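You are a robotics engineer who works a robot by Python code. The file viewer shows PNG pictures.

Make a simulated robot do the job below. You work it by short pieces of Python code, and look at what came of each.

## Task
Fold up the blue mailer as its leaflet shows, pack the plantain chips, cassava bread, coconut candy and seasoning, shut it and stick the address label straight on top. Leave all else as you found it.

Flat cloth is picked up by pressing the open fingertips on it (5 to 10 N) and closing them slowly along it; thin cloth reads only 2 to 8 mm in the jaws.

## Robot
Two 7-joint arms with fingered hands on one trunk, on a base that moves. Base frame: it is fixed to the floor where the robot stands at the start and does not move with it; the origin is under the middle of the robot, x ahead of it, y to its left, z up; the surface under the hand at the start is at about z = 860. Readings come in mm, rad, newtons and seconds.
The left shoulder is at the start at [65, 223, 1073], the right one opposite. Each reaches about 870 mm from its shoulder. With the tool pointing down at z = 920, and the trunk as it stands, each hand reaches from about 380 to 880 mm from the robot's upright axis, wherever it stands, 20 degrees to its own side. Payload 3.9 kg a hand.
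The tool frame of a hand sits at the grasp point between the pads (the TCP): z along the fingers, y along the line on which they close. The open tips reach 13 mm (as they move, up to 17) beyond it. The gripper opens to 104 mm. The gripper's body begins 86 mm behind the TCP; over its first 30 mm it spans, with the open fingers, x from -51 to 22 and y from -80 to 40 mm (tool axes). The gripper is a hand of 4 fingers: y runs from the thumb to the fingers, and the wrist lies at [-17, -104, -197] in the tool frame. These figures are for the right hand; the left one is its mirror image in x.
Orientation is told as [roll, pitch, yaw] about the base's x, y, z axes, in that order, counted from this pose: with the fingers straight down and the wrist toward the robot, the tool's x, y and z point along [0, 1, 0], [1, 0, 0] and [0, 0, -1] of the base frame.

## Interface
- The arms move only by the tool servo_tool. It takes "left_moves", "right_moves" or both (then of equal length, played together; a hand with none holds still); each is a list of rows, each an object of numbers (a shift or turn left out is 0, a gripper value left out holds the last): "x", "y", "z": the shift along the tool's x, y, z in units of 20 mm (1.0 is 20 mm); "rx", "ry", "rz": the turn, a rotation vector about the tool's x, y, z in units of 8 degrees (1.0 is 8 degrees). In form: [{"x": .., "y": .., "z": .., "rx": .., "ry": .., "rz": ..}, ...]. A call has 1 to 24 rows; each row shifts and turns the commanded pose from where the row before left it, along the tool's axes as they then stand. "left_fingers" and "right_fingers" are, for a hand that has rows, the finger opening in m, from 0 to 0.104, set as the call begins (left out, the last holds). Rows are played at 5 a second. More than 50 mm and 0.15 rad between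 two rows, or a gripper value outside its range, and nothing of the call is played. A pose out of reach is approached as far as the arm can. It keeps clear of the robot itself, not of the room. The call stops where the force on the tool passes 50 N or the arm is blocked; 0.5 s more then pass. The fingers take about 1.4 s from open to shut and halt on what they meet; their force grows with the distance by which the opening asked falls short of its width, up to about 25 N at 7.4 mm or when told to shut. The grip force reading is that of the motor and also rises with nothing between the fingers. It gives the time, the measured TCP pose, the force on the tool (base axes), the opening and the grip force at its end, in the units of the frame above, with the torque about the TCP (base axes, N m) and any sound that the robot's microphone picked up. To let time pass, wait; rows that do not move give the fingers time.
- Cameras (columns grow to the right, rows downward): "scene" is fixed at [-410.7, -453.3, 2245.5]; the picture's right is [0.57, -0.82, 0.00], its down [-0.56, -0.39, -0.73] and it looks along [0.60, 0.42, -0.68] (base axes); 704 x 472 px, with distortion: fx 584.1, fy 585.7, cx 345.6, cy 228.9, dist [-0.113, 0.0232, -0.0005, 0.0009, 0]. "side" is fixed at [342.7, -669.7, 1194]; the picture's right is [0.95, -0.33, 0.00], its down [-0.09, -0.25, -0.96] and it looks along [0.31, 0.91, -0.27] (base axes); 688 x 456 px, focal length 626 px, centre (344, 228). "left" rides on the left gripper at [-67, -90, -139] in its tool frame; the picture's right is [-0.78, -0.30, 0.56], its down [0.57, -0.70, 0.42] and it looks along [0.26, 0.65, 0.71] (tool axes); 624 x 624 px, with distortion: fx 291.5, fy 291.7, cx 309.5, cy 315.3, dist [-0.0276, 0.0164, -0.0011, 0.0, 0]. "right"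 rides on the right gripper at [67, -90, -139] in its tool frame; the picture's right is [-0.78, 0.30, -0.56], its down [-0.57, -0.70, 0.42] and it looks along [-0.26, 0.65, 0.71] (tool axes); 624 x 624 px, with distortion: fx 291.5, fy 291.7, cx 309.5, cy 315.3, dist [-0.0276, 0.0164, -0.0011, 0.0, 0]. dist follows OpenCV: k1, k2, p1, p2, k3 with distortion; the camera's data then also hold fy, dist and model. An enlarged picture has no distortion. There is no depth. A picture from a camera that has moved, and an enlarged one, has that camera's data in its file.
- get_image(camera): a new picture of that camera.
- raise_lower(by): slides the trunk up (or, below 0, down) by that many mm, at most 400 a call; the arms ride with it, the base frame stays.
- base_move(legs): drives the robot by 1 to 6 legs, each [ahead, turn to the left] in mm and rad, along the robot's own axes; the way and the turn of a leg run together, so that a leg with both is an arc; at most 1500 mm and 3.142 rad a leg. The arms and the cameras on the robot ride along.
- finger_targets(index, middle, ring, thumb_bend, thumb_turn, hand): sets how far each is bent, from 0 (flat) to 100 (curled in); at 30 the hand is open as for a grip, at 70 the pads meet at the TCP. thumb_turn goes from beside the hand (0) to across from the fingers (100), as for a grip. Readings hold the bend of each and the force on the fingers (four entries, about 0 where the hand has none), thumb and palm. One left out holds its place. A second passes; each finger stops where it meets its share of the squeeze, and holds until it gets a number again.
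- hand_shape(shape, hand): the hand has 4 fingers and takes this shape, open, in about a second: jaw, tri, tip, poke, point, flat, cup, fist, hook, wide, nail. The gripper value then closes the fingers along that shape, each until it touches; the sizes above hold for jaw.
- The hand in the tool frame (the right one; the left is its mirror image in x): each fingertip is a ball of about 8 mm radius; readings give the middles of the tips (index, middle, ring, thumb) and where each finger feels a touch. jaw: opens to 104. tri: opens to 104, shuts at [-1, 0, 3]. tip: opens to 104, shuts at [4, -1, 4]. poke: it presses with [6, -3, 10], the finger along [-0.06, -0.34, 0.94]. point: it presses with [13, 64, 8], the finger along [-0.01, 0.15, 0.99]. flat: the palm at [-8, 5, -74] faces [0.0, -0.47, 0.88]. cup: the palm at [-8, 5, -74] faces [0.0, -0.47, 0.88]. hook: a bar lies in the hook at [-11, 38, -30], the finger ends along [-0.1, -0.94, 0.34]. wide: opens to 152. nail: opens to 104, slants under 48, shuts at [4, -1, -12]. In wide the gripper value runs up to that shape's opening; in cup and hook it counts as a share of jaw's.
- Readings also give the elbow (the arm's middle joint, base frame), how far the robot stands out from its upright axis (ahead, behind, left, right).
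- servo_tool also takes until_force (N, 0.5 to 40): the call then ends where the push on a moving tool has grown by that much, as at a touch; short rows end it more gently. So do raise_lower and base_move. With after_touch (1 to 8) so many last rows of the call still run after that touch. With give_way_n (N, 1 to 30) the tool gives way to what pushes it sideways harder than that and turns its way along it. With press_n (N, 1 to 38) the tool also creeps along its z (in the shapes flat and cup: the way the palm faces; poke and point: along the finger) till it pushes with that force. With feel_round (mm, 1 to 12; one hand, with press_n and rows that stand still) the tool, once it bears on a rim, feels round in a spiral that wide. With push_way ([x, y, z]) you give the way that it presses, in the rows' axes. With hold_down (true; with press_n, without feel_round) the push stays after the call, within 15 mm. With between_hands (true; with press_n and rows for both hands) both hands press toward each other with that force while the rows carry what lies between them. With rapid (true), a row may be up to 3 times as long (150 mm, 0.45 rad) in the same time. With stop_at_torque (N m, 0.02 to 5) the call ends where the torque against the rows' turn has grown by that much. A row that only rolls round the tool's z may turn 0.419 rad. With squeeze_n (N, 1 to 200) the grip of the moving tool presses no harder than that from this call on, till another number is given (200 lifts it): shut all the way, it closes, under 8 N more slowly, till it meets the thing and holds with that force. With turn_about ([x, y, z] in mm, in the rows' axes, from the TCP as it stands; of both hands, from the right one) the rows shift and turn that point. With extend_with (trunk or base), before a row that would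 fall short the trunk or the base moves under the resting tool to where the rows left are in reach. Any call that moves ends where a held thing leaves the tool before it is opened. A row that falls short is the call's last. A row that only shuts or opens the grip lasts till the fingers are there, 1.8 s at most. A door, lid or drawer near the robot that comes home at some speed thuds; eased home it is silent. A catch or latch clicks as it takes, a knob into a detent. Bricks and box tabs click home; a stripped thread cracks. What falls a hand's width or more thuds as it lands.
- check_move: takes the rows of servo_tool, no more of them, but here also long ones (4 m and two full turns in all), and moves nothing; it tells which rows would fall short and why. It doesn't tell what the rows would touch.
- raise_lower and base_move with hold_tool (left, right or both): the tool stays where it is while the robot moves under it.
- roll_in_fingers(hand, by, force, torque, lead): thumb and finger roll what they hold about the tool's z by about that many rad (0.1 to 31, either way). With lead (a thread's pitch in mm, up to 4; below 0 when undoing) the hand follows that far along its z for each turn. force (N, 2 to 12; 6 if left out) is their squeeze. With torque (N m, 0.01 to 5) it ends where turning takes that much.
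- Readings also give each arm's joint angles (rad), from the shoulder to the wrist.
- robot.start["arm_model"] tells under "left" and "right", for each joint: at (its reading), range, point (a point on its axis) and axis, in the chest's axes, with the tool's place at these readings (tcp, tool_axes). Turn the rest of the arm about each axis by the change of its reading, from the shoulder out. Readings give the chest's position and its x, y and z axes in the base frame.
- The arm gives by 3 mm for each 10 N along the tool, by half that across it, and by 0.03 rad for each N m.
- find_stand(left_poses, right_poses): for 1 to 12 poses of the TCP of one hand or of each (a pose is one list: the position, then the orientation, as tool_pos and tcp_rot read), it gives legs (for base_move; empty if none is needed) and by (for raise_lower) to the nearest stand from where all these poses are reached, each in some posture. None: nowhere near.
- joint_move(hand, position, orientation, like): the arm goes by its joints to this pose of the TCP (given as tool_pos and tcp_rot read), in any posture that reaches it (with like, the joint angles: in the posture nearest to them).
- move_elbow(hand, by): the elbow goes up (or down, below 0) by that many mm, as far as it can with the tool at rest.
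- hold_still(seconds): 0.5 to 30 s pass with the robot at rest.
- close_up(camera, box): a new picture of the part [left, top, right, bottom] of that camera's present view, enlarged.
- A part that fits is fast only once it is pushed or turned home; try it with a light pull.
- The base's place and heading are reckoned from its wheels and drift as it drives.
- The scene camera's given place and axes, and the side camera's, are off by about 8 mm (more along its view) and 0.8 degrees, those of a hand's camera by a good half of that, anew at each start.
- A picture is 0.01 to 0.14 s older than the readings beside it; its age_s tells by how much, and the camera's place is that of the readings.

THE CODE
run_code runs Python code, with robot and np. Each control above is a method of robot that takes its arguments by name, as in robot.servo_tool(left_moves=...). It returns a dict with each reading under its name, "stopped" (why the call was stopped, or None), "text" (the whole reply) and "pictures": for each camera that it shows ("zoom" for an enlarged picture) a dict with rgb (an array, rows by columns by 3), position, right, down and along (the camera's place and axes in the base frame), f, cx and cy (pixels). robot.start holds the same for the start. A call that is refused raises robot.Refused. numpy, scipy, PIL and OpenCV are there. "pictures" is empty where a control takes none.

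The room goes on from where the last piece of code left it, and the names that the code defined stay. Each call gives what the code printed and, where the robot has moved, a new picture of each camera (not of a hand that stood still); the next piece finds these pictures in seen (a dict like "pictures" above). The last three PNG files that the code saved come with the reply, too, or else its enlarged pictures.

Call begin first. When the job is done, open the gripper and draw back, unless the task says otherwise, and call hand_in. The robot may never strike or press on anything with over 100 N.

Request:
begin()

```text
The code runs in /workdir/runs/start0.
t: 0.0
left_tool_pos: [352.8, 488.6, 991.4]
left_tcp_rot: [-0.001, 0.001, 0.0]
left_wrist_force: [-0.3, 0.5, -0.5]
left_wrist_torque: [0.06, 0.0, -0.03]
left_gripper_width: 103.8
left_grasp_force: 0.1
left_shape: jaw
left_bend: [30.0, 30.0, 30.0, 30.0, 98.0]
left_finger forces: [0.0, 0.0, 0.0, 0.0, 0.0, 0.1]
left_fingertips: [[-12.4, 58.9, 3.4], [11.1, 59.9, 3.9], [35.2, 60.0, 0.1], [0.0, -59.7, 1.4]]
left_joint angles: [-0.246, 0.908, 0.991, 2.346, 1.325, -1.838, 0.152]
left_elbow: [24.9, 465.6, 915.0]
right_tool_pos: [490.9, 88.2, 1080.6]
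right_tcp_rot: [-0.001, 0.001, 0.0]
right_wrist_force: [1.2, -0.5, 0.3]
right_wrist_torque: [0.02, -0.03, -0.01]
right_gripper_width: 103.4
right_grasp_force: 0.0
right_shape: jaw
right_bend: [30.0, 30.0, 30.0, 30.0, 98.0]
right_finger forces: [0.0, 0.0, 0.1, 0.0, 0.0, 0.0]
right_fingertips: [[12.5, 58.6, 3.5], [-10.6, 60.1, 3.9], [-34.6, 58.4, 0.2], [0.2, -60.2, 0.9]]
right_joint angles: [1.878, 0.677, -1.101, 1.583, -1.805, 1.676, -1.864]
right_elbow: [352.1, -262.8, 1214.2]
trunk travel left (down, up): [-525.0, 415.0]
robot x, y, heading: [3.4, -3.0, -0.002]
stands out: [569.0, 235.0, 543.0, 329.0]
chest position: [-0.3, -0.9, 1072.2]
chest axes: [[1.0, 0.0, -0.0001], [0.0, 1.0, -0.0002], [0.0001, 0.0002, 1.0]]
at 0 s; pictures: scene, right, left, side
```

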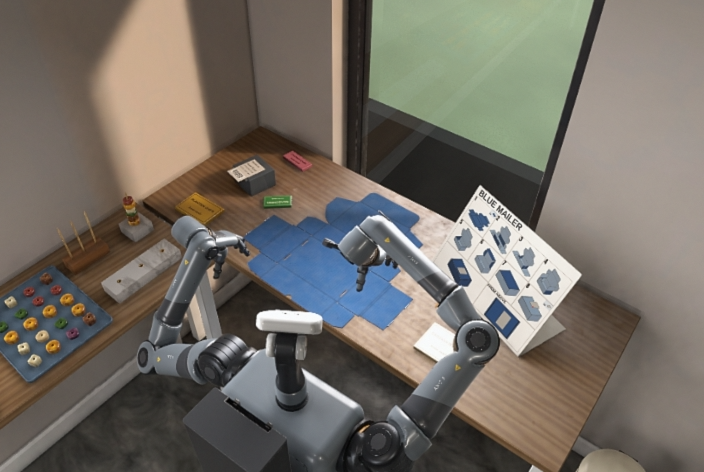

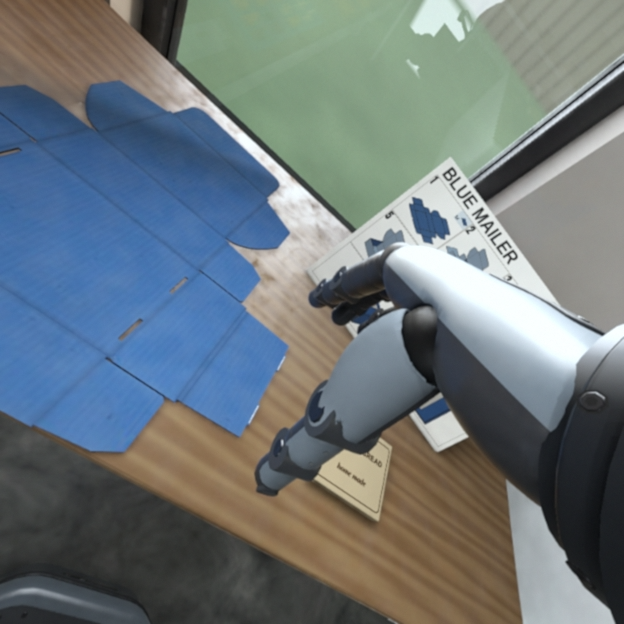

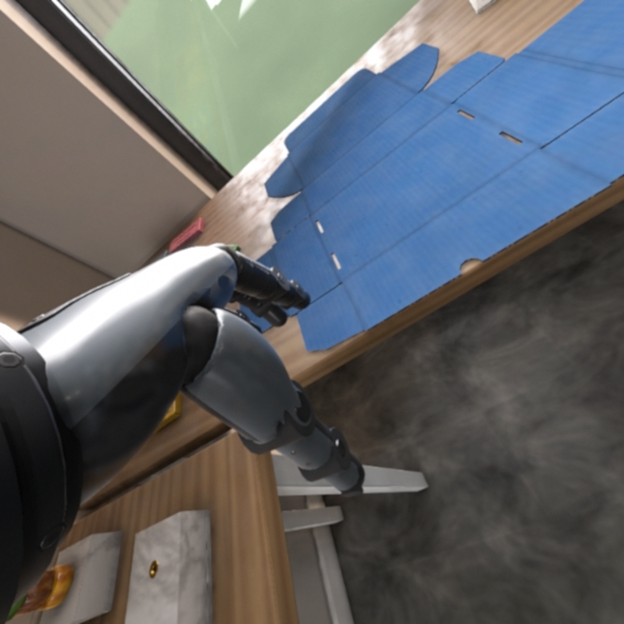

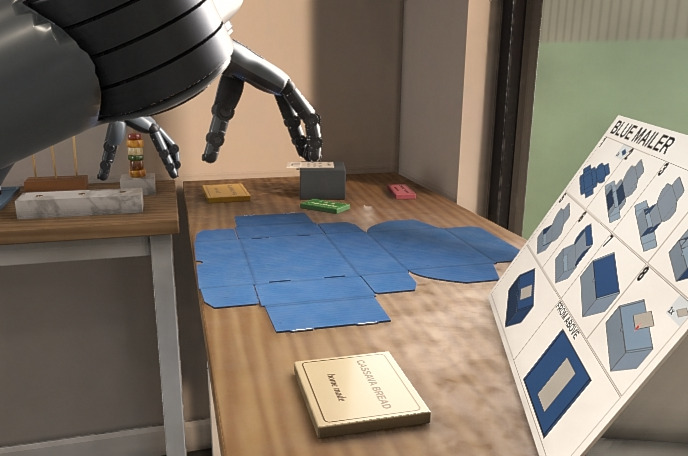

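```python
import numpy as np
from PIL import Image
print(robot.start.keys())
print(robot.start['pictures']['scene'].keys())
r=robot.close_up(camera='scene',box=[420,175,600,365])
Image.fromarray(r['pictures']['zoom']['rgb']).save('a.png')
print({k:v for k,v in r['pictures']['zoom'].items() if k!='rgb'}, r['pictures']['zoom']['rgb'].shape)
r=robot.close_up(camera='side',box=[480,110,688,456])
Image.fromarray(r['pictures']['zoom']['rgb']).save('b.png')
r=robot.close_up(camera='scene',box=[160,130,340,250])
Image.fromarray(r['pictures']['zoom']['rgb']).save('c.png')
print(robot.start['arm_model'])
```

```text
dict_keys(['stopped', 'text', 't', 'left_tool_pos', 'left_tcp_rot', 'left_wrist_force', 'left_wrist_torque', 'left_gripper_width', 'left_grasp_force', 'left_shape', 'left_bend', 'left_finger forces', 'left_fingertips', 'left_joint angles', 'left_elbow', 'right_tool_pos', 'right_tcp_rot', 'right_wrist_force', 'right_wrist_torque', 'right_gripper_width', 'right_grasp_force', 'right_shape', 'right_bend', 'right_finger forces', 'right_fingertips', 'right_joint angles', 'right_elbow', 'trunk travel left (down, up)', 'robot x, y, heading', 'stands out', 'chest position', 'chest axes', 'pictures', 'arm_model'])
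dict_keys(['position', 'right', 'down', 'along', 'f', 'cx', 'cy', 'fy', 'dist', 'model', 'age_s', 'rgb'])
{'position': array([-410.7, -453.3, 2245.5]), 'right': array([ 0.5746, -0.8184,  0.    ]), 'down': array([-0.5582, -0.3919, -0.7313]), 'along': array([ 0.5985,  0.4202, -0.6821]), 'f': 1422.7, 'cx': -57.1, 'cy': 133.5, 'age_s': 0.096} (474, 704, 3)
{'left': {'at': [-0.24574, 0.9067, 0.99187, 2.34607, 1.3247, -1.8387, 0.15237], 'range': [[-1.15192, 2.96706], [-0.40143, 2.56563], [-2.56563, 2.56563], [0.03491, 2.51327], [-2.86234, 2.86234], [-2.00713, 2.00713], [-3.00197, 3.00197]], 'point': [[69.9, 153.4, 0.1], [64.9, 222.7, 0.7], [47.5, 290.4, -50.7], [26.4, 465.0, -155.2], [101.2, 477.3, -71.4], [248.2, 504.1, 116.2], [281.3, 504.2, 72.3]], 'axis': [[0.0, -0.9553, -0.2957], [0.97, 0.0719, -0.2323], [0.1998, -0.7803, 0.5926], [0.7361, -0.2797, -0.6164], [-0.6018, 0.1466, -0.7851], [-0.1213, -0.9884, -0.0916], [-0.602, -0.0001, 0.7985]], 'slides': [False, False, False, False, False, False, False], 'tcp': [352.6, 487.4, -80.3], 'tool_axes': [[0.0001, 1.0, 0.0002], [1.0, -0.0001, 0.0002], [0.0002, 0.0002, -1.0]]}, 'right': {'at': [1.8778, 0.67649, -1.102, 1.58232, -1.80519, 1.67604, -1.86366], 'range': [[-1.15192, 2.96706], [-0.40143, 2.56563], [-2.56563, 2.56563], [0.03491, 2.51327], [-2.86234, 2.86234], [-2.00713, 2.00713], [-3.00197, 3.00197]], 'point': [[69.9, -153.7, 0.1], [89.4, -215.3, 25.6], [166.3, -238.6, 58.3], [351.0, -264.6, 142.5], [395.6, -168.4, 181.8], [386.9, 70.0, 205.8], [420.0, 70.0, 161.9]], 'axis': [[0.0, -0.9554, 0.2954], [0.3023, -0.2815, -0.9107], [0.8864, -0.2683, 0.3772], [-0.4281, -0.1651, 0.8885], [0.1658, 0.9521, 0.2568], [-0.7647, 0.2886, -0.5761], [0.6018, 0.0003, -0.7986]], 'slides': [False, False, False, False, False, False, False], 'tcp':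 [491.4, 86.9, 9.3], 'tool_axes': [[-0.0003, 1.0, 0.0002], [1.0, 0.0003, 0.0], [0.0, 0.0002, -1.0]]}}
at 0 s; pictures: a.png, b.png, c.png
```

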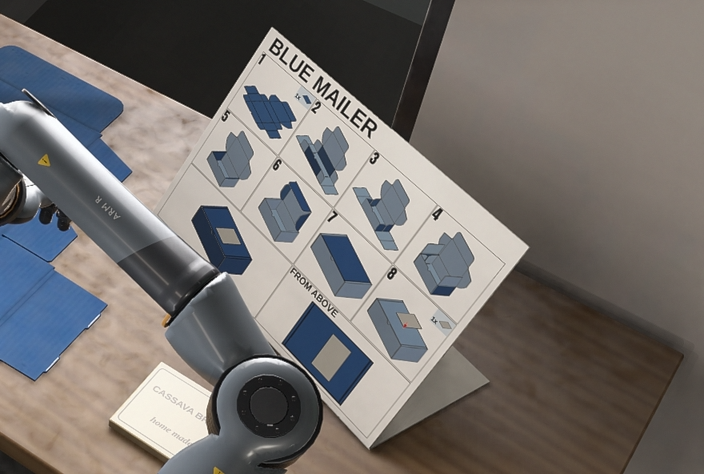

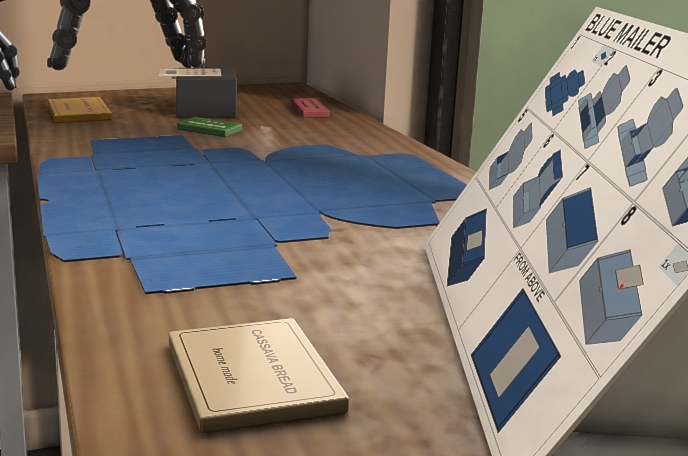

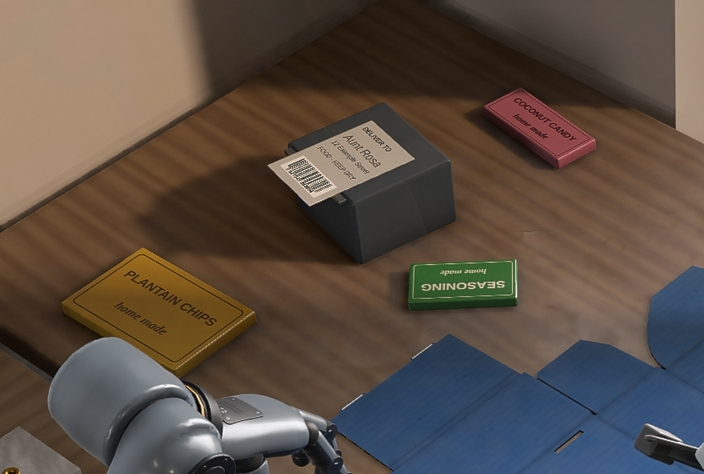

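```python
for n,b in zip('abc',[[470,185,545,245],[505,215,590,305],[440,215,530,330]]):
    r=robot.close_up(camera='scene',box=b)
    im=Image.fromarray(r['pictures']['zoom']['rgb']); im=im.resize((im.width*3//2,im.height*3//2),Image.LANCZOS); im.save(n+'.png')
```

```text
at 0 s; pictures: a.png, b.png, c.png
```

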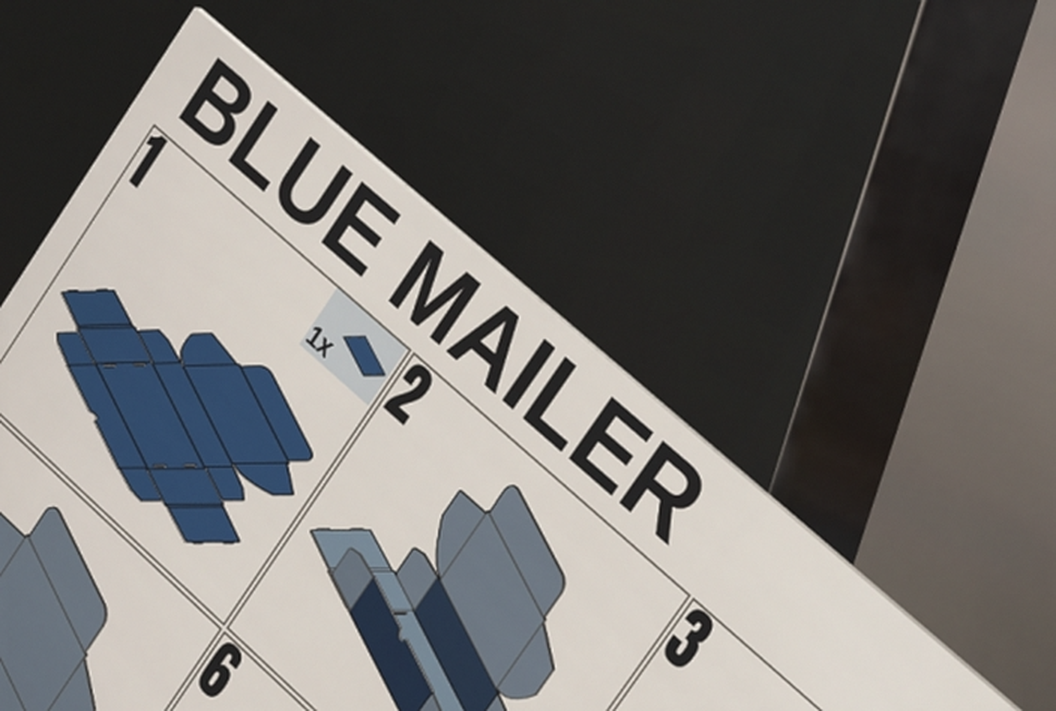

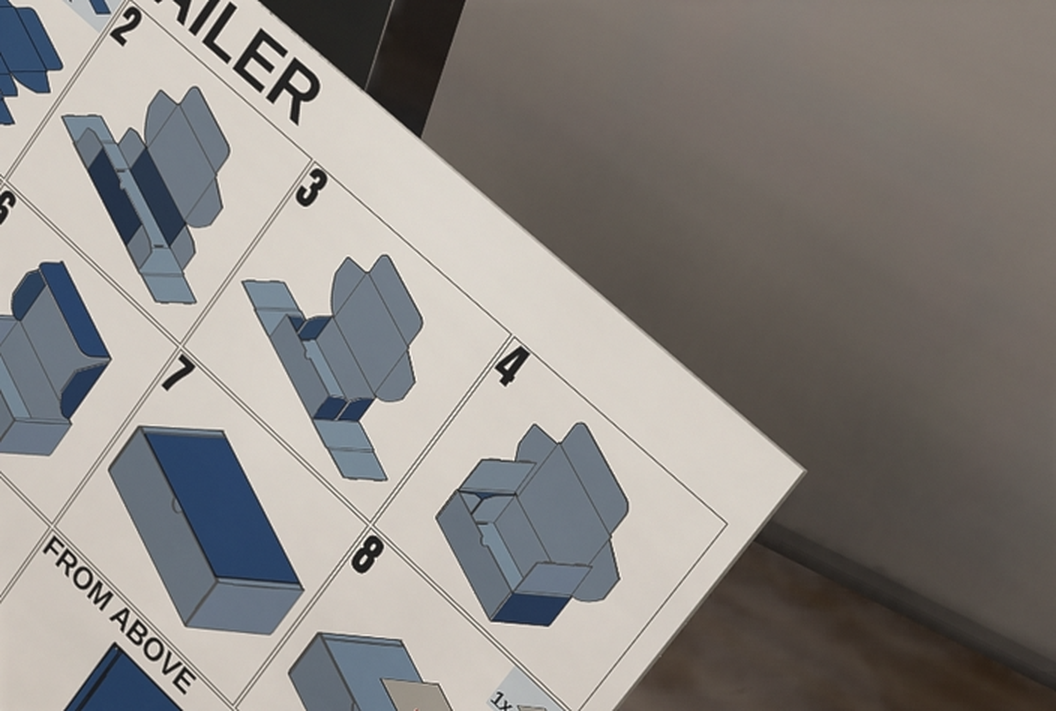

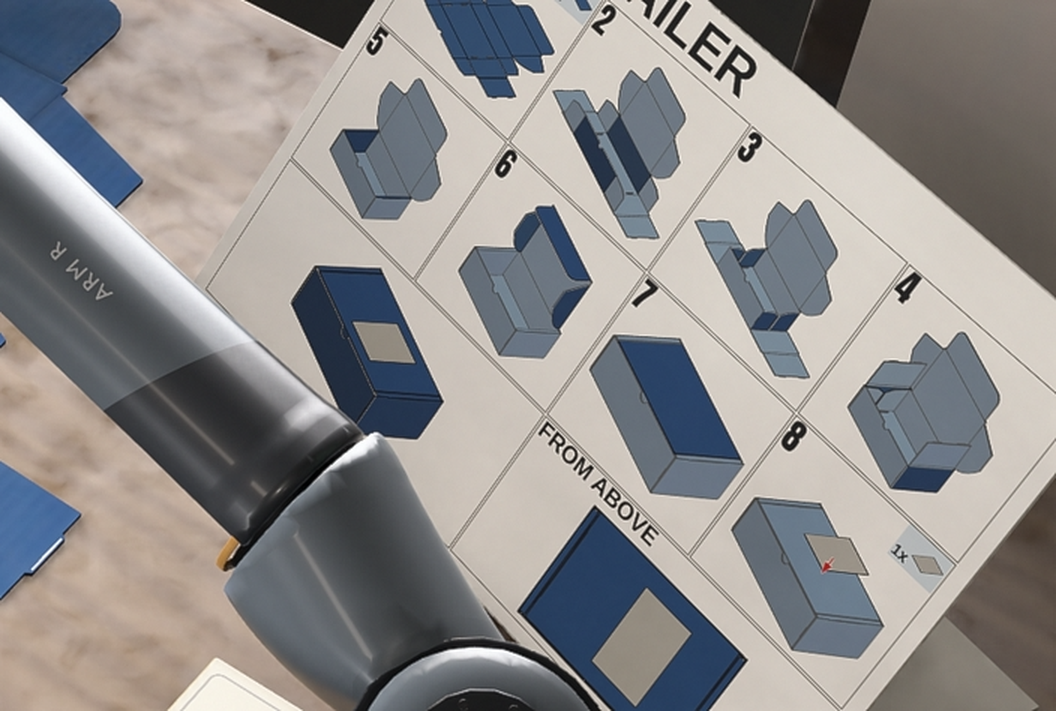

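```python
import time, cv2
lib = r'''
import numpy as np, cv2
from PIL import Image, ImageDraw
from scipy.spatial.transform import Rotation as Rot
def camK(c):
    K=np.array([[c['f'],0,c['cx']],[0,c.get('fy',c['f']),c['cy']],[0,0,1.]])
    d=np.array(c.get('dist',[0,0,0,0,0]),float)
    R=np.array([c['right'],c['down'],c['along']],float)
    return K,d,R,np.array(c['position'],float)
def proj(c,P):
    K,d,R,p=camK(c); P=np.asarray(P,float); sh=P.shape[:-1]
    Q=(P.reshape(-1,3)-p)@R.T
    x=Q[:,0]/Q[:,2]; y=Q[:,1]/Q[:,2]; r2=x*x+y*y
    k=1+d[0]*r2+d[1]*r2**2+d[4]*r2**3
    xd=x*k+2*d[2]*x*y+d[3]*(r2+2*x*x); yd=y*k+d[2]*(r2+2*y*y)+2*d[3]*x*y
    uv=np.stack([K[0,0]*xd+K[0,2],K[1,1]*yd+K[1,2]],-1)
    uv[Q[:,2]<=1]=-1e4
    return uv.reshape(sh+(2,))
def ray(c,uv):
    K,d,R,p=camK(c)
    n=cv2.undistortPoints(np.array(uv,float).reshape(-1,1,2),K,d).reshape(-1,2)
    v=np.c_[n,np.ones(len(n))]@R
    v/=np.linalg.norm(v,axis=1)[:,None]
    return p,(v[0] if np.ndim(uv)==1 else v)
def onz(c,uv,z):
    p,v=ray(c,uv); v=np.asarray(v)
    return p+v*((z-p[2])/v[...,2])[...,None]
def onplane(c,uv,p0,n):
    p,v=ray(c,uv); n=np.array(n,float)
    return p+v*(((np.array(p0)-p)@n)/(v@n))[...,None]
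def tri(obs):
    A=np.zeros((3,3));b=np.zeros(3);rs=[]
    for c,uv in obs:
        p,v=ray(c,uv);M=np.eye(3)-np.outer(v,v);A+=M;b+=M@p;rs.append((p,M))
    X=np.linalg.solve(A,b)
    return X,[round(float(np.linalg.norm(M@(X-p))),1) for p,M in rs]
def ortho(c,z,xr,yr,s=2.,grid=50):
    # picture: up = +x, left = +y
    xs=np.arange(xr[1],xr[0],-1/s); ys=np.arange(yr[1],yr[0],-1/s)
    X,Y=np.meshgrid(xs,ys,indexing='ij')
    uv=proj(c,np.stack([X,Y,np.full_like(X,z)],-1)).astype(np.float32)
    im=Image.fromarray(cv2.remap(c['rgb'],uv[...,0],uv[...,1],cv2.INTER_CUBIC))
    if grid:
        d=ImageDraw.Draw(im,'RGBA')
        for x in range(int(np.ceil(xr[0]/grid))*grid,int(xr[1])+1,grid):
            r=(xr[1]-x)*s; d.line([(0,r),(im.width,r)],fill=(255,255,0,70)); d.text((2,r+1),str(x),fill=(255,255,0,255))
        for y in range(int(np.ceil(yr[0]/grid))*grid,int(yr[1])+1,grid):
            r=(yr[1]-y)*s; d.line([(r,0),(r,im.height)],fill=(255,255,0,70)); d.text((r+2,2),str(y),fill=(255,255,0,255))
    return im
R0=np.array([[0,1,0],[1,0,0],[0,0,-1.]]).T
def rpy2R(rpy): return Rot.from_euler('xyz',rpy).as_matrix()@R0
def R2rpy(R): return Rot.from_matrix(R@R0.T).as_euler('xyz')
'''
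open('lib.py','w').write(lib); exec(lib)
r=robot.close_up(camera='scene',box=[425,180,590,360]); c=r['pictures']['zoom']
print(c['rgb'].shape)
# leaflet rectification by homography
r=robot.close_up(camera='scene',box=[420,175,600,365]); c=r['pictures']['zoom']
src=np.float32([[272,27],[529,247],[371,448],[157,219]]); dst=np.float32([[0,0],[1300,0],[1300,1000],[0,1000]])
Image.fromarray(cv2.warpPerspective(c['rgb'],cv2.getPerspectiveTransform(src,dst),(1300,1000),flags=cv2.INTER_CUBIC)).save('a.png')
S=robot.start['pictures']
ortho(S['scene'],860,(300,950),(-500,950),0.9).save('b.png')
ortho(S['right'],860,(300,950),(-300,600),1.4).save('c.png')
```

```text
(474, 704, 3)
at 0 s; pictures: a.png, b.png, c.png
```

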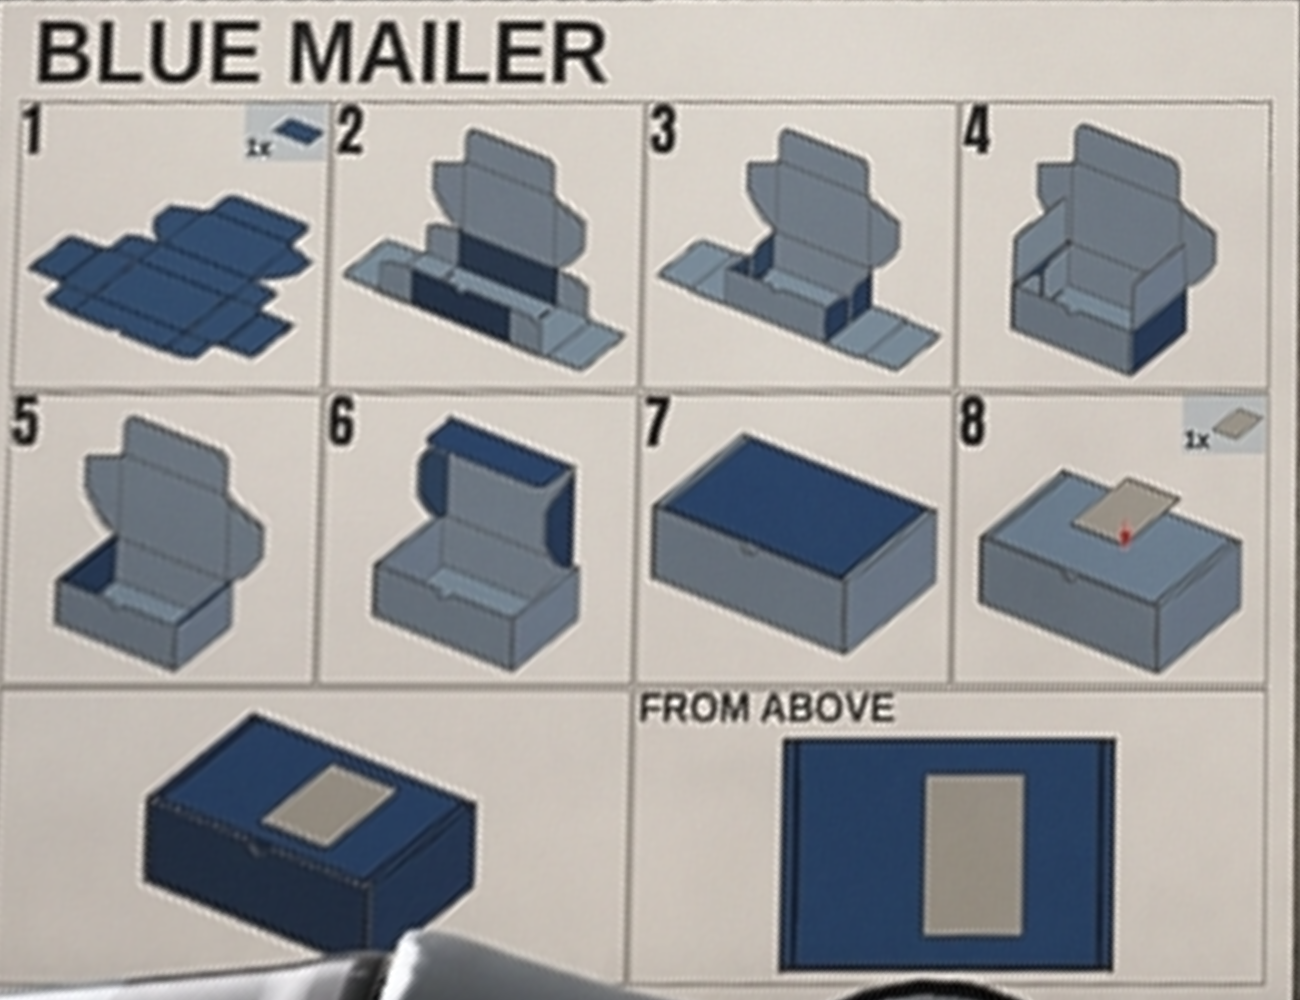

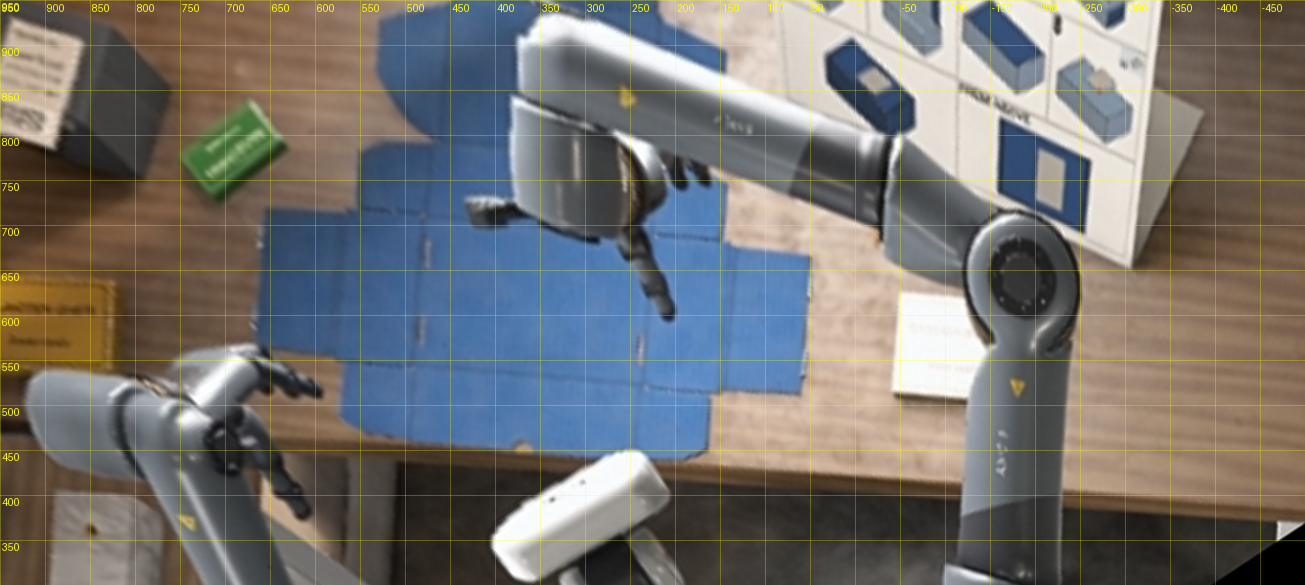

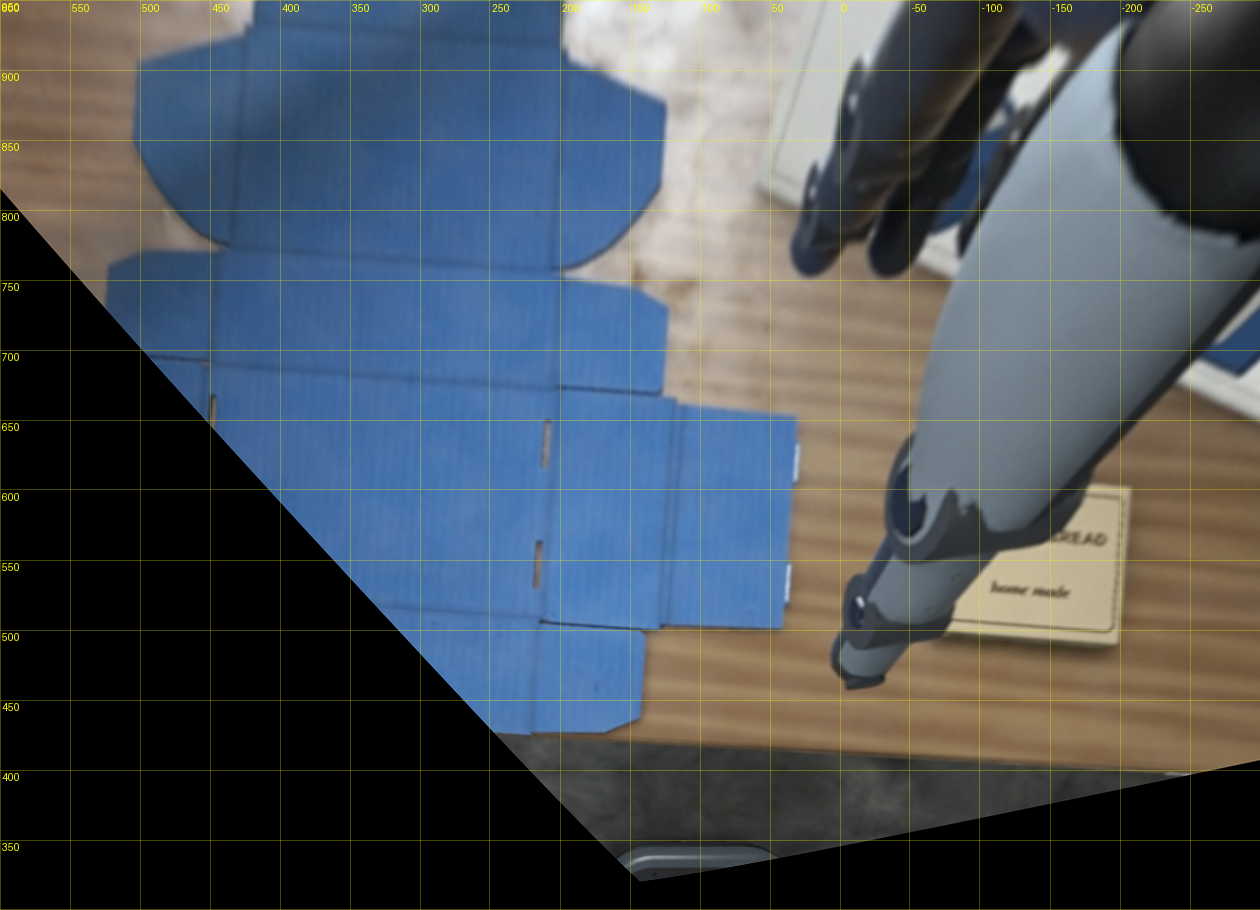

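```python
def zoom(cam,box,name=None,k=1.0):
    r=robot.close_up(camera=cam,box=[int(b) for b in box]); c=r['pictures']['zoom']
    if name:
        im=Image.fromarray(c['rgb'])
        if k!=1: im=im.resize((int(im.width*k),int(im.height*k)),Image.LANCZOS)
        im.save(name+'.png')
    return c
Z1=zoom('side',[185,245,400,345],'a',1.5)
Z2=zoom('side',[350,205,530,300],'b',1.5)
Z3=zoom('side',[190,150,400,240],'c',1.5)
```

```text
at 0 s; pictures: a.png, b.png, c.png
```

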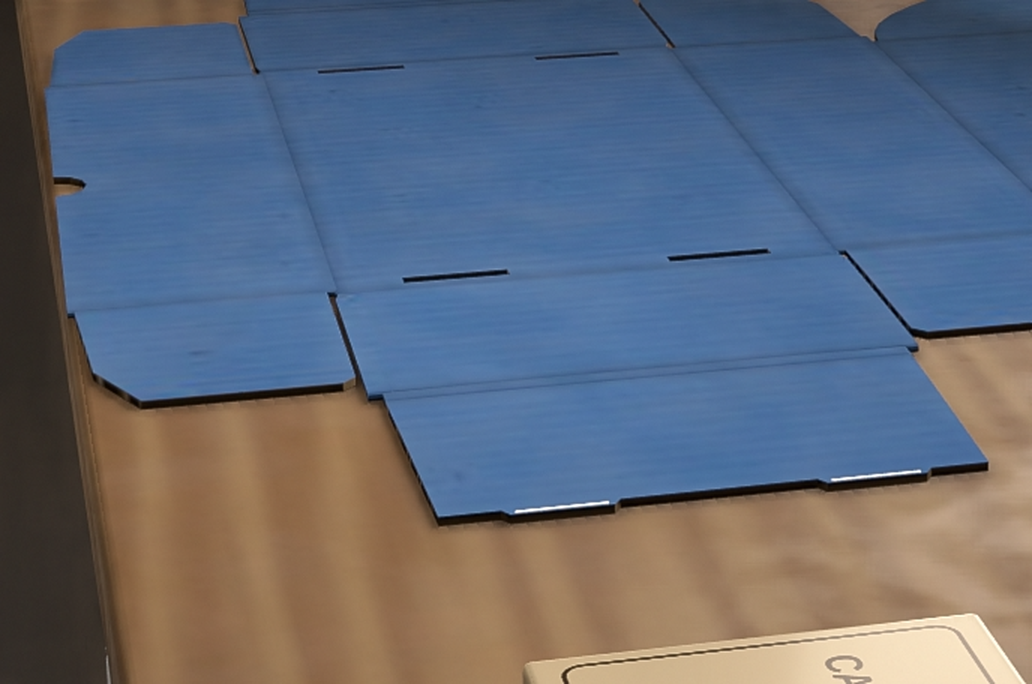

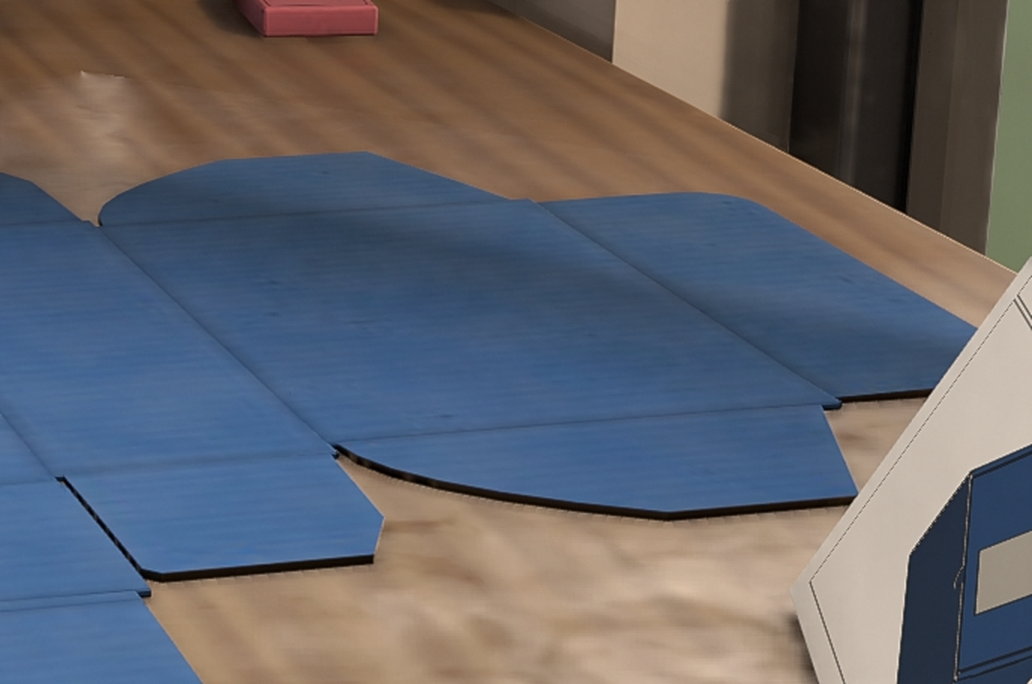

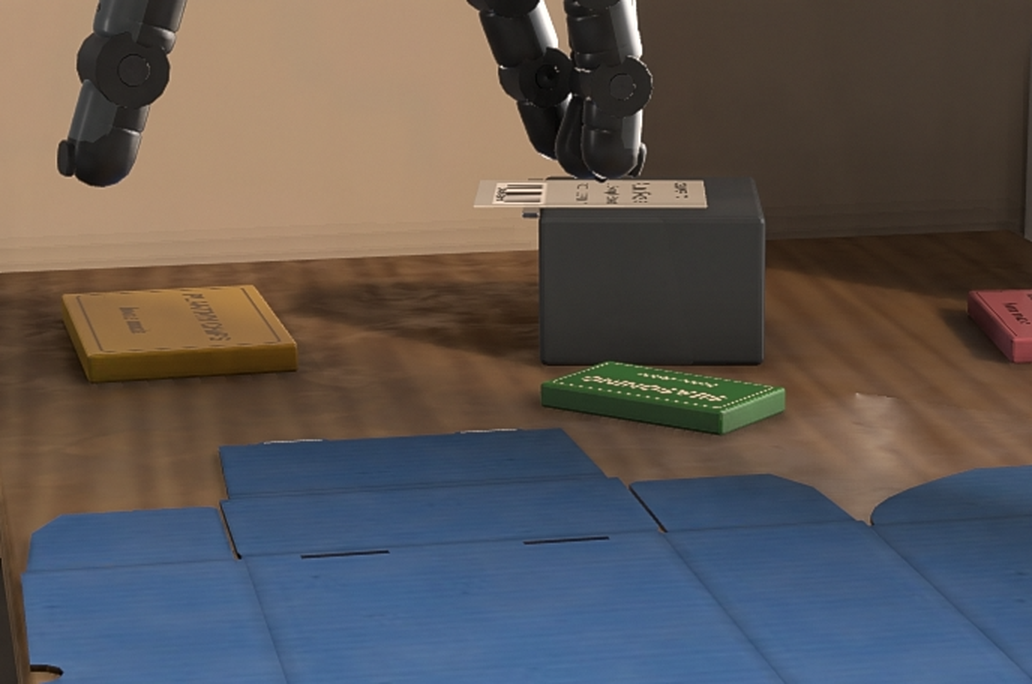

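```python
ortho(S['scene'],860,(-400,1150),(-700,1300),0.55,grid=100).save('a.png')
ortho(S['left'],860,(100,1050),(0,1100),0.9,grid=100).save('b.png')
ortho(S['left'],0,(-200,1000),(-200,1200),0.7,grid=100).save('c.png')
for z in (150,250,350): print(onz(S['right'],[50,575],z),onz(S['right'],[140,620],z))
print(robot.start['text'])
```

```text
[238.18076088  96.27897467 150.        ] [ 211.65305379 -145.03249829  150.        ]
[253.45657445 101.63991439 250.        ] [ 229.4055462  -117.14224544  250.        ]
[268.73238802 107.00085411 350.        ] [247.15803861 -89.25199259 350.        ]
t: 0.0
left_tool_pos: [352.8, 488.6, 991.4]
left_tcp_rot: [-0.001, 0.001, 0.0]
left_wrist_force: [-0.3, 0.5, -0.5]
left_wrist_torque: [0.06, 0.0, -0.03]
left_gripper_width: 103.8
left_grasp_force: 0.1
left_shape: jaw
left_bend: [30.0, 30.0, 30.0, 30.0, 98.0]
left_finger forces: [0.0, 0.0, 0.0, 0.0, 0.0, 0.1]
left_fingertips: [[-12.4, 58.9, 3.4], [11.1, 59.9, 3.9], [35.2, 60.0, 0.1], [0.0, -59.7, 1.4]]
left_joint angles: [-0.246, 0.908, 0.991, 2.346, 1.325, -1.838, 0.152]
left_elbow: [24.9, 465.6, 915.0]
right_tool_pos: [490.9, 88.2, 1080.6]
right_tcp_rot: [-0.001, 0.001, 0.0]
right_wrist_force: [1.2, -0.5, 0.3]
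right_wrist_torque: [0.02, -0.03, -0.01]
right_gripper_width: 103.4
right_grasp_force: 0.0
right_shape: jaw
right_bend: [30.0, 30.0, 30.0, 30.0, 98.0]
right_finger forces: [0.0, 0.0, 0.1, 0.0, 0.0, 0.0]
right_fingertips: [[12.5, 58.6, 3.5], [-10.6, 60.1, 3.9], [-34.6, 58.4, 0.2], [0.2, -60.2, 0.9]]
right_joint angles: [1.878, 0.677, -1.101, 1.583, -1.805, 1.676, -1.864]
right_elbow: [352.1, -262.8, 1214.2]
trunk travel left (down, up): [-525.0, 415.0]
robot x, y, heading: [3.4, -3.0, -0.002]
stands out: [569.0, 235.0, 543.0, 329.0]
chest position: [-0.3, -0.9, 1072.2]
chest axes: [[1.0, 0.0, -0.0001], [0.0, 1.0, -0.0002], [0.0001, 0.0002, 1.0]]
at 0 s; pictures: a.png, b.png, c.png
```

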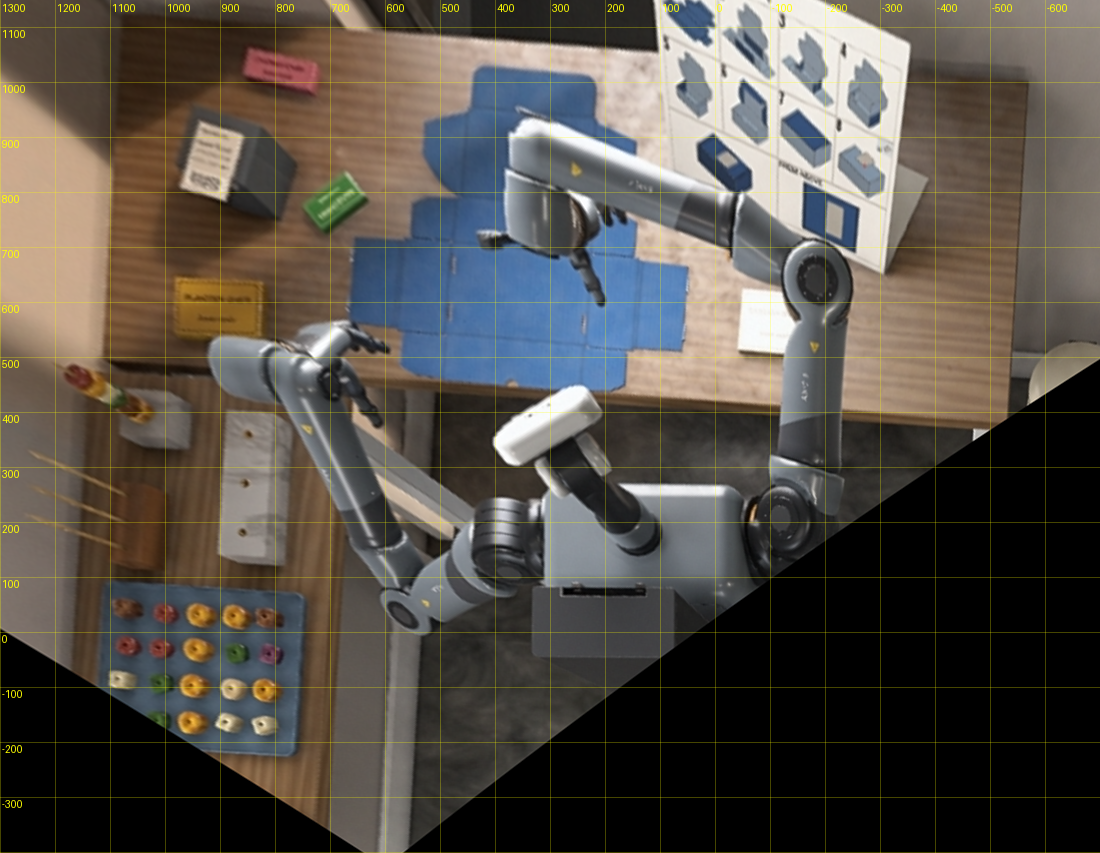

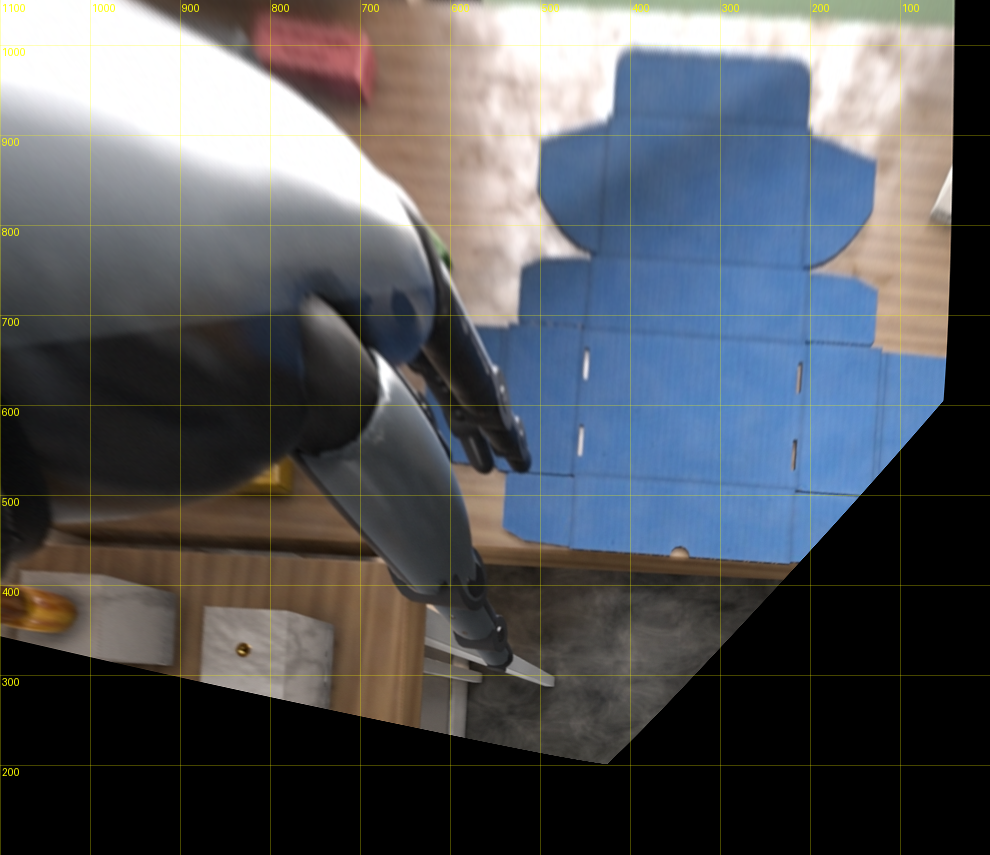

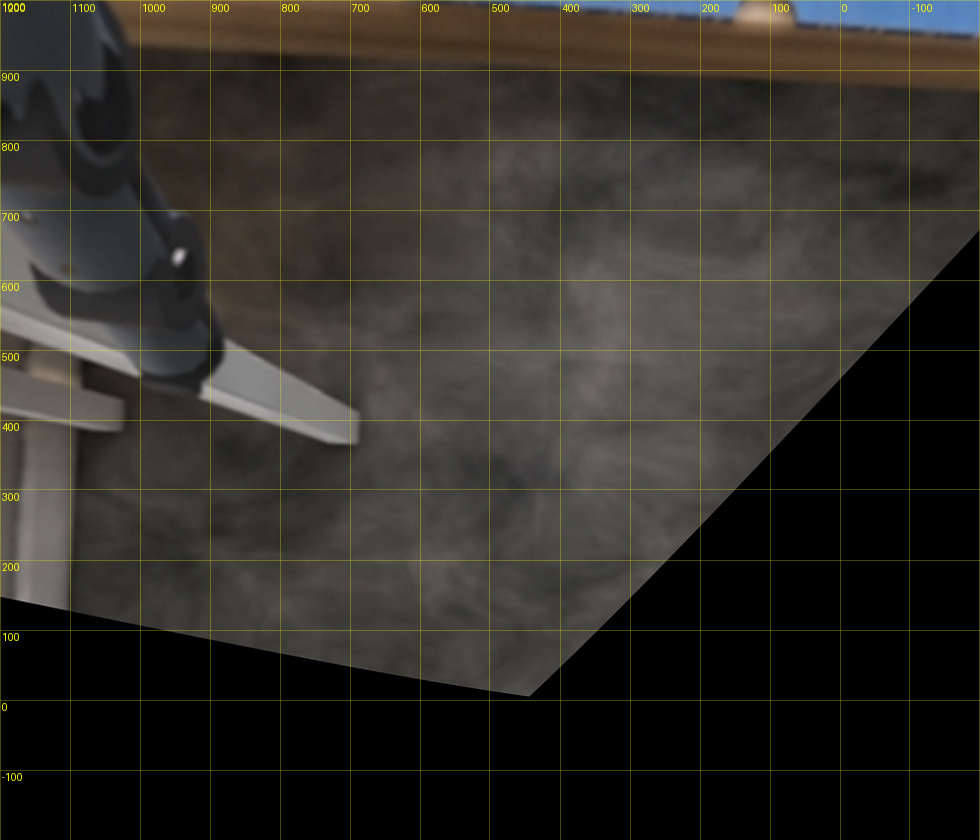

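```python
lib2 = r'''
from scipy.spatial.transform import Slerp
class G: pass
def upd(r,sync=()):
    G.st=r
    if r.get('pictures'):
        for k,v in r['pictures'].items(): G.pic[k]=v
    for h in sync: G.cmd[h]=pose(h)
    return r
def pose(h,r=None):
    r=r or G.st
    return np.array(r[h+'_tool_pos'],float), rpy2R(r[h+'_tcp_rot'])
def tips(h,r=None):
    r=r or G.st
    p,R=pose(h,r); return p+np.array(r[h+'_fingertips'])@R.T
def sync(*hs):
    for h in hs or ('left','right'): G.cmd[h]=pose(h)
def row(a,b):
    d=a[1].T@(b[0]-a[0])/20.; w=Rot.from_matrix(a[1].T@b[1]).as_rotvec()/np.radians(8)
    return dict(x=float(d[0]),y=float(d[1]),z=float(d[2]),rx=float(w[0]),ry=float(w[1]),rz=float(w[2]))
def lerp(a,b,t):
    w=Rot.from_matrix(a[1].T@b[1]).as_rotvec()
    return (a[0]+(b[0]-a[0])*t, a[1]@Rot.from_rotvec(w*t).as_matrix())
def nsteps(a,b,mm,rad):
    return max(1,int(np.ceil(np.linalg.norm(b[0]-a[0])/mm-1e-6)),int(np.ceil(Rot.from_matrix(a[1].T@b[1]).magnitude()/rad-1e-6)))
def norm_wps(h,w):
    if w is None: return None
    if isinstance(w,tuple): w=[w]
    out=[];cur=G.cmd[h]
    for q in w:
        if not isinstance(q,tuple): q=(q,None)
        cur=(cur[0].copy() if q[0] is None else np.array(q[0],float), cur[1] if q[1] is None else np.array(q[1],float)); out.append(cur)
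    return out
def plan(left,right,mm,rad):
    W={h:norm_wps(h,w) for h,w in (('left',left),('right',right)) if w is not None}
    n=max(len(w) for w in W.values())
    for h in W: W[h]=[G.cmd[h]]+W[h]+[W[h][-1]]*(n-len(W[h]))
    P={h:[W[h][0]] for h in W}
    for i in range(n):
        k=max(nsteps(W[h][i],W[h][i+1],mm,rad) for h in W)
        for h in W: P[h]+=[lerp(W[h][i],W[h][i+1],(j+1)/k) for j in range(k)]
    return P
def brief(h,r=None):
    r=r or G.st
    p,R=pose(h,r); c=G.cmd[h]
    return f"{h[0].upper()} p={np.round(p,1).tolist()} err={np.round(p-c[0],1).tolist()} rerr={np.degrees(Rot.from_matrix(R@c[1].T).magnitude()):.1f} F={r[h+'_wrist_force']} w={r[h+'_gripper_width']} ff={r[h+'_finger forces']} elb={np.round(r[h+'_elbow']).tolist()}"
KNOWN=('t:','left_','right_','trunk travel','robot x','stands out','chest ')
def extra(r):
    return [l for l in r['text'].split('\n') if l.strip() and (not l.startswith(KNOWN) or 'touch' in l)]
def move(left=None,right=None,mm=30,rad=0.12,lf=None,rf=None,quiet=False,chunk=24,hold=0,cb=None,**kw):
    P=plan(left,right,mm,rad)
    for h in P: P[h]+=[P[h][-1]]*hold
    n=len(next(iter(P.values())))-1; i=0
    while i<n:
        j=min(n,i+chunk); a=dict(kw)
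        for h in P: a[h+'_moves']=[row(P[h][k],P[h][k+1]) for k in range(i,j)]
        if lf is not None and i==0: a['left_fingers']=lf/1000
        if rf is not None and i==0: a['right_fingers']=rf/1000
        r=upd(robot.servo_tool(**a))
        for h in P: G.cmd[h]=P[h][j]
        ex=extra(r)
        if ex and not quiet: print('  >>',ex)
        if r['stopped']:
            if not quiet: print('  STOP:',r['stopped'])
            sync(*P.keys()); break
        if cb and cb(r): break
        i=j
    if not quiet:
        for h in P: print(brief(h))
    return r
def check(left=None,right=None,mm=150,rad=0.5):
    P=plan(left,right,mm,rad); a={}
    for h in P: a[h+'_moves']=[row(P[h][k],P[h][k+1]) for k in range(len(P[h])-1)]
    r=robot.check_move(**a); return r['text']
def Rz(d): return Rot.from_euler('z',d,degrees=True).as_matrix()
def Ry(d): return Rot.from_euler('y',d,degrees=True).as_matrix()
def Rx(d): return Rot.from_euler('x',d,degrees=True).as_matrix()
def shape(h,s):
    r=upd(robot.hand_shape(shape=s,hand=h)); 
    if r['stopped']: print(r['stopped'])
    return r
def fing(h,**k):
    r=upd(robot.finger_targets(hand=h,**k))
    if r['stopped']: print(r['stopped'])
    return r
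def img(cam):
    r=robot.get_image(camera=cam); c=r['pictures'][cam]; G.pic[cam]=c; return c
def zoom(cam,box,name=None,k=1.0):
    r=robot.close_up(camera=cam,box=[int(b) for b in box]); c=r['pictures']['zoom']; c['cam']=cam
    if name:
        im=Image.fromarray(c['rgb'])
        if k!=1: im=im.resize((int(im.width*k),int(im.height*k)),Image.LANCZOS)
        im.save(name+'.png')
    return c
'''
open('lib2.py','w').write(lib2); exec(lib2)
G.pic={}; G.cmd={}; upd(robot.start); sync()
r=upd(robot.raise_lower(by=150),('left','right')); print(r['text'])
r=move(left=([400,400,1160],R0),right=([450,-100,1180],R0))
print(r['text'])
```

```text
t: 2.4
left_tool_pos: [353.5, 487.1, 1141.6]
left_tcp_rot: [-0.001, 0.001, 0.0]
left_wrist_force: [0.3, 0.4, -0.3]
left_wrist_torque: [-0.02, -0.01, 0.04]
left_gripper_width: 103.8
left_grasp_force: 0.1
left_shape: jaw
left_bend: [30.0, 30.0, 30.0, 30.0, 98.0]
left_finger forces: [0.0, 0.0, 0.0, 0.1, 0.0, 0.1]
left_fingertips: [[-12.4, 58.9, 3.4], [11.1, 59.9, 3.9], [35.2, 60.0, 0.1], [0.0, -59.7, 1.4]]
left_joint angles: [-0.244, 0.909, 0.991, 2.346, 1.325, -1.84, 0.154]
left_elbow: [27.9, 464.6, 1065.8]
right_tool_pos: [491.8, 86.6, 1230.5]
right_tcp_rot: [-0.001, 0.003, 0.0]
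right_wrist_force: [-0.5, 0.6, 0.4]
right_wrist_torque: [0.02, 0.03, -0.02]
right_gripper_width: 103.4
right_grasp_force: 0.1
right_shape: jaw
right_bend: [30.0, 30.0, 30.0, 30.0, 98.0]
right_finger forces: [0.0, 0.1, 0.0, 0.0, 0.0, 0.0]
right_fingertips: [[12.5, 58.6, 3.5], [-10.6, 60.1, 3.9], [-35.3, 60.5, -0.2], [0.2, -60.2, 0.9]]
right_joint angles: [1.878, 0.675, -1.101, 1.581, -1.805, 1.677, -1.864]
right_elbow: [350.4, -267.5, 1362.4]
trunk travel left (down, up): [-675.0, 265.0]
robot x, y, heading: [3.4, -3.0, -0.002]
stands out: [569.0, 235.0, 543.0, 329.0]
chest position: [1.3, 0.0, 1222.0]
chest axes: [[1.0, 0.0, -0.0004], [0.0, 1.0, -0.0003], [0.0004, 0.0003, 1.0]]
  >> ["left joints allow a turn about the tool's z of: [2.094, -0.349]", "right joints allow a turn about the tool's z of: [5.411, -0.698]"]
L p=[398.2, 399.8, 1160.6] err=[-1.8, -0.2, 0.6] rerr=0.1 F=[0.8, -0.1, 0.8] w=103.8 ff=[0.0, 0.0, 0.1, 0.0, 0.0, 0.0] elb=[37.0, 498.0, 1124.0]
R p=[450.2, -101.4, 1180.7] err=[0.2, -1.4, 0.7] rerr=0.1 F=[-0.9, -1.1, -0.2] w=103.4 ff=[0.1, 0.0, 0.0, 0.0, 0.1, 0.0] elb=[253.0, -441.0, 1328.0]
t: 4.9
left_tool_pos: [398.2, 399.8, 1160.6]
left_tcp_rot: [-0.001, 0.001, 0.0]
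left_wrist_force: [0.8, -0.1, 0.8]
left_wrist_torque: [-0.03, 0.0, 0.01]
left_gripper_width: 103.8
left_grasp_force: 0.0
left_shape: jaw
left_bend: [30.0, 30.0, 30.0, 30.0, 98.0]
left_finger forces: [0.0, 0.0, 0.1, 0.0, 0.0, 0.0]
left_fingertips: [[-12.4, 58.9, 3.4], [11.1, 59.9, 3.9], [35.2, 60.0, 0.1], [0.0, -59.7, 1.4]]
left_joint angles: [-0.26, 1.155, 0.841, 2.443, 1.381, -1.679, 0.487]
left_elbow: [37.3, 497.7, 1123.6]
right_tool_pos: [450.2, -101.4, 1180.7]
right_tcp_rot: [-0.001, 0.001, 0.0]
right_wrist_force: [-0.9, -1.1, -0.2]
right_wrist_torque: [0.0, -0.03, -0.01]
right_gripper_width: 103.4
right_grasp_force: 0.1
right_shape: jaw
right_bend: [30.0, 30.0, 30.0, 30.0, 98.0]
right_finger forces: [0.1, 0.0, 0.0, 0.0, 0.1, 0.0]
right_fingertips: [[12.5, 58.6, 3.5], [-10.6, 60.1, 3.9], [-35.3, 60.5, -0.2], [0.2, -60.2, 0.9]]
right_joint angles: [1.562, 1.367, -0.967, 2.157, -1.7, 1.532, -1.977]
right_elbow: [253.2, -441.2, 1327.8]
left joints allow a turn about the tool's z of: [2.094, -0.349]
right joints allow a turn about the tool's z of: [5.411, -0.698]
trunk travel left (down, up): [-675.0, 265.0]
robot x, y, heading: [3.4, -3.0, -0.002]
stands out: [528.0, 235.0, 569.0, 506.0]
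chest position: [1.0, 0.1, 1222.2]
chest axes: [[1.0, 0.0001, -0.0002], [-0.0001, 1.0, -0.0004], [0.0002, 0.0004, 1.0]]
at 5 s; pictures: scene, right, left, side
```

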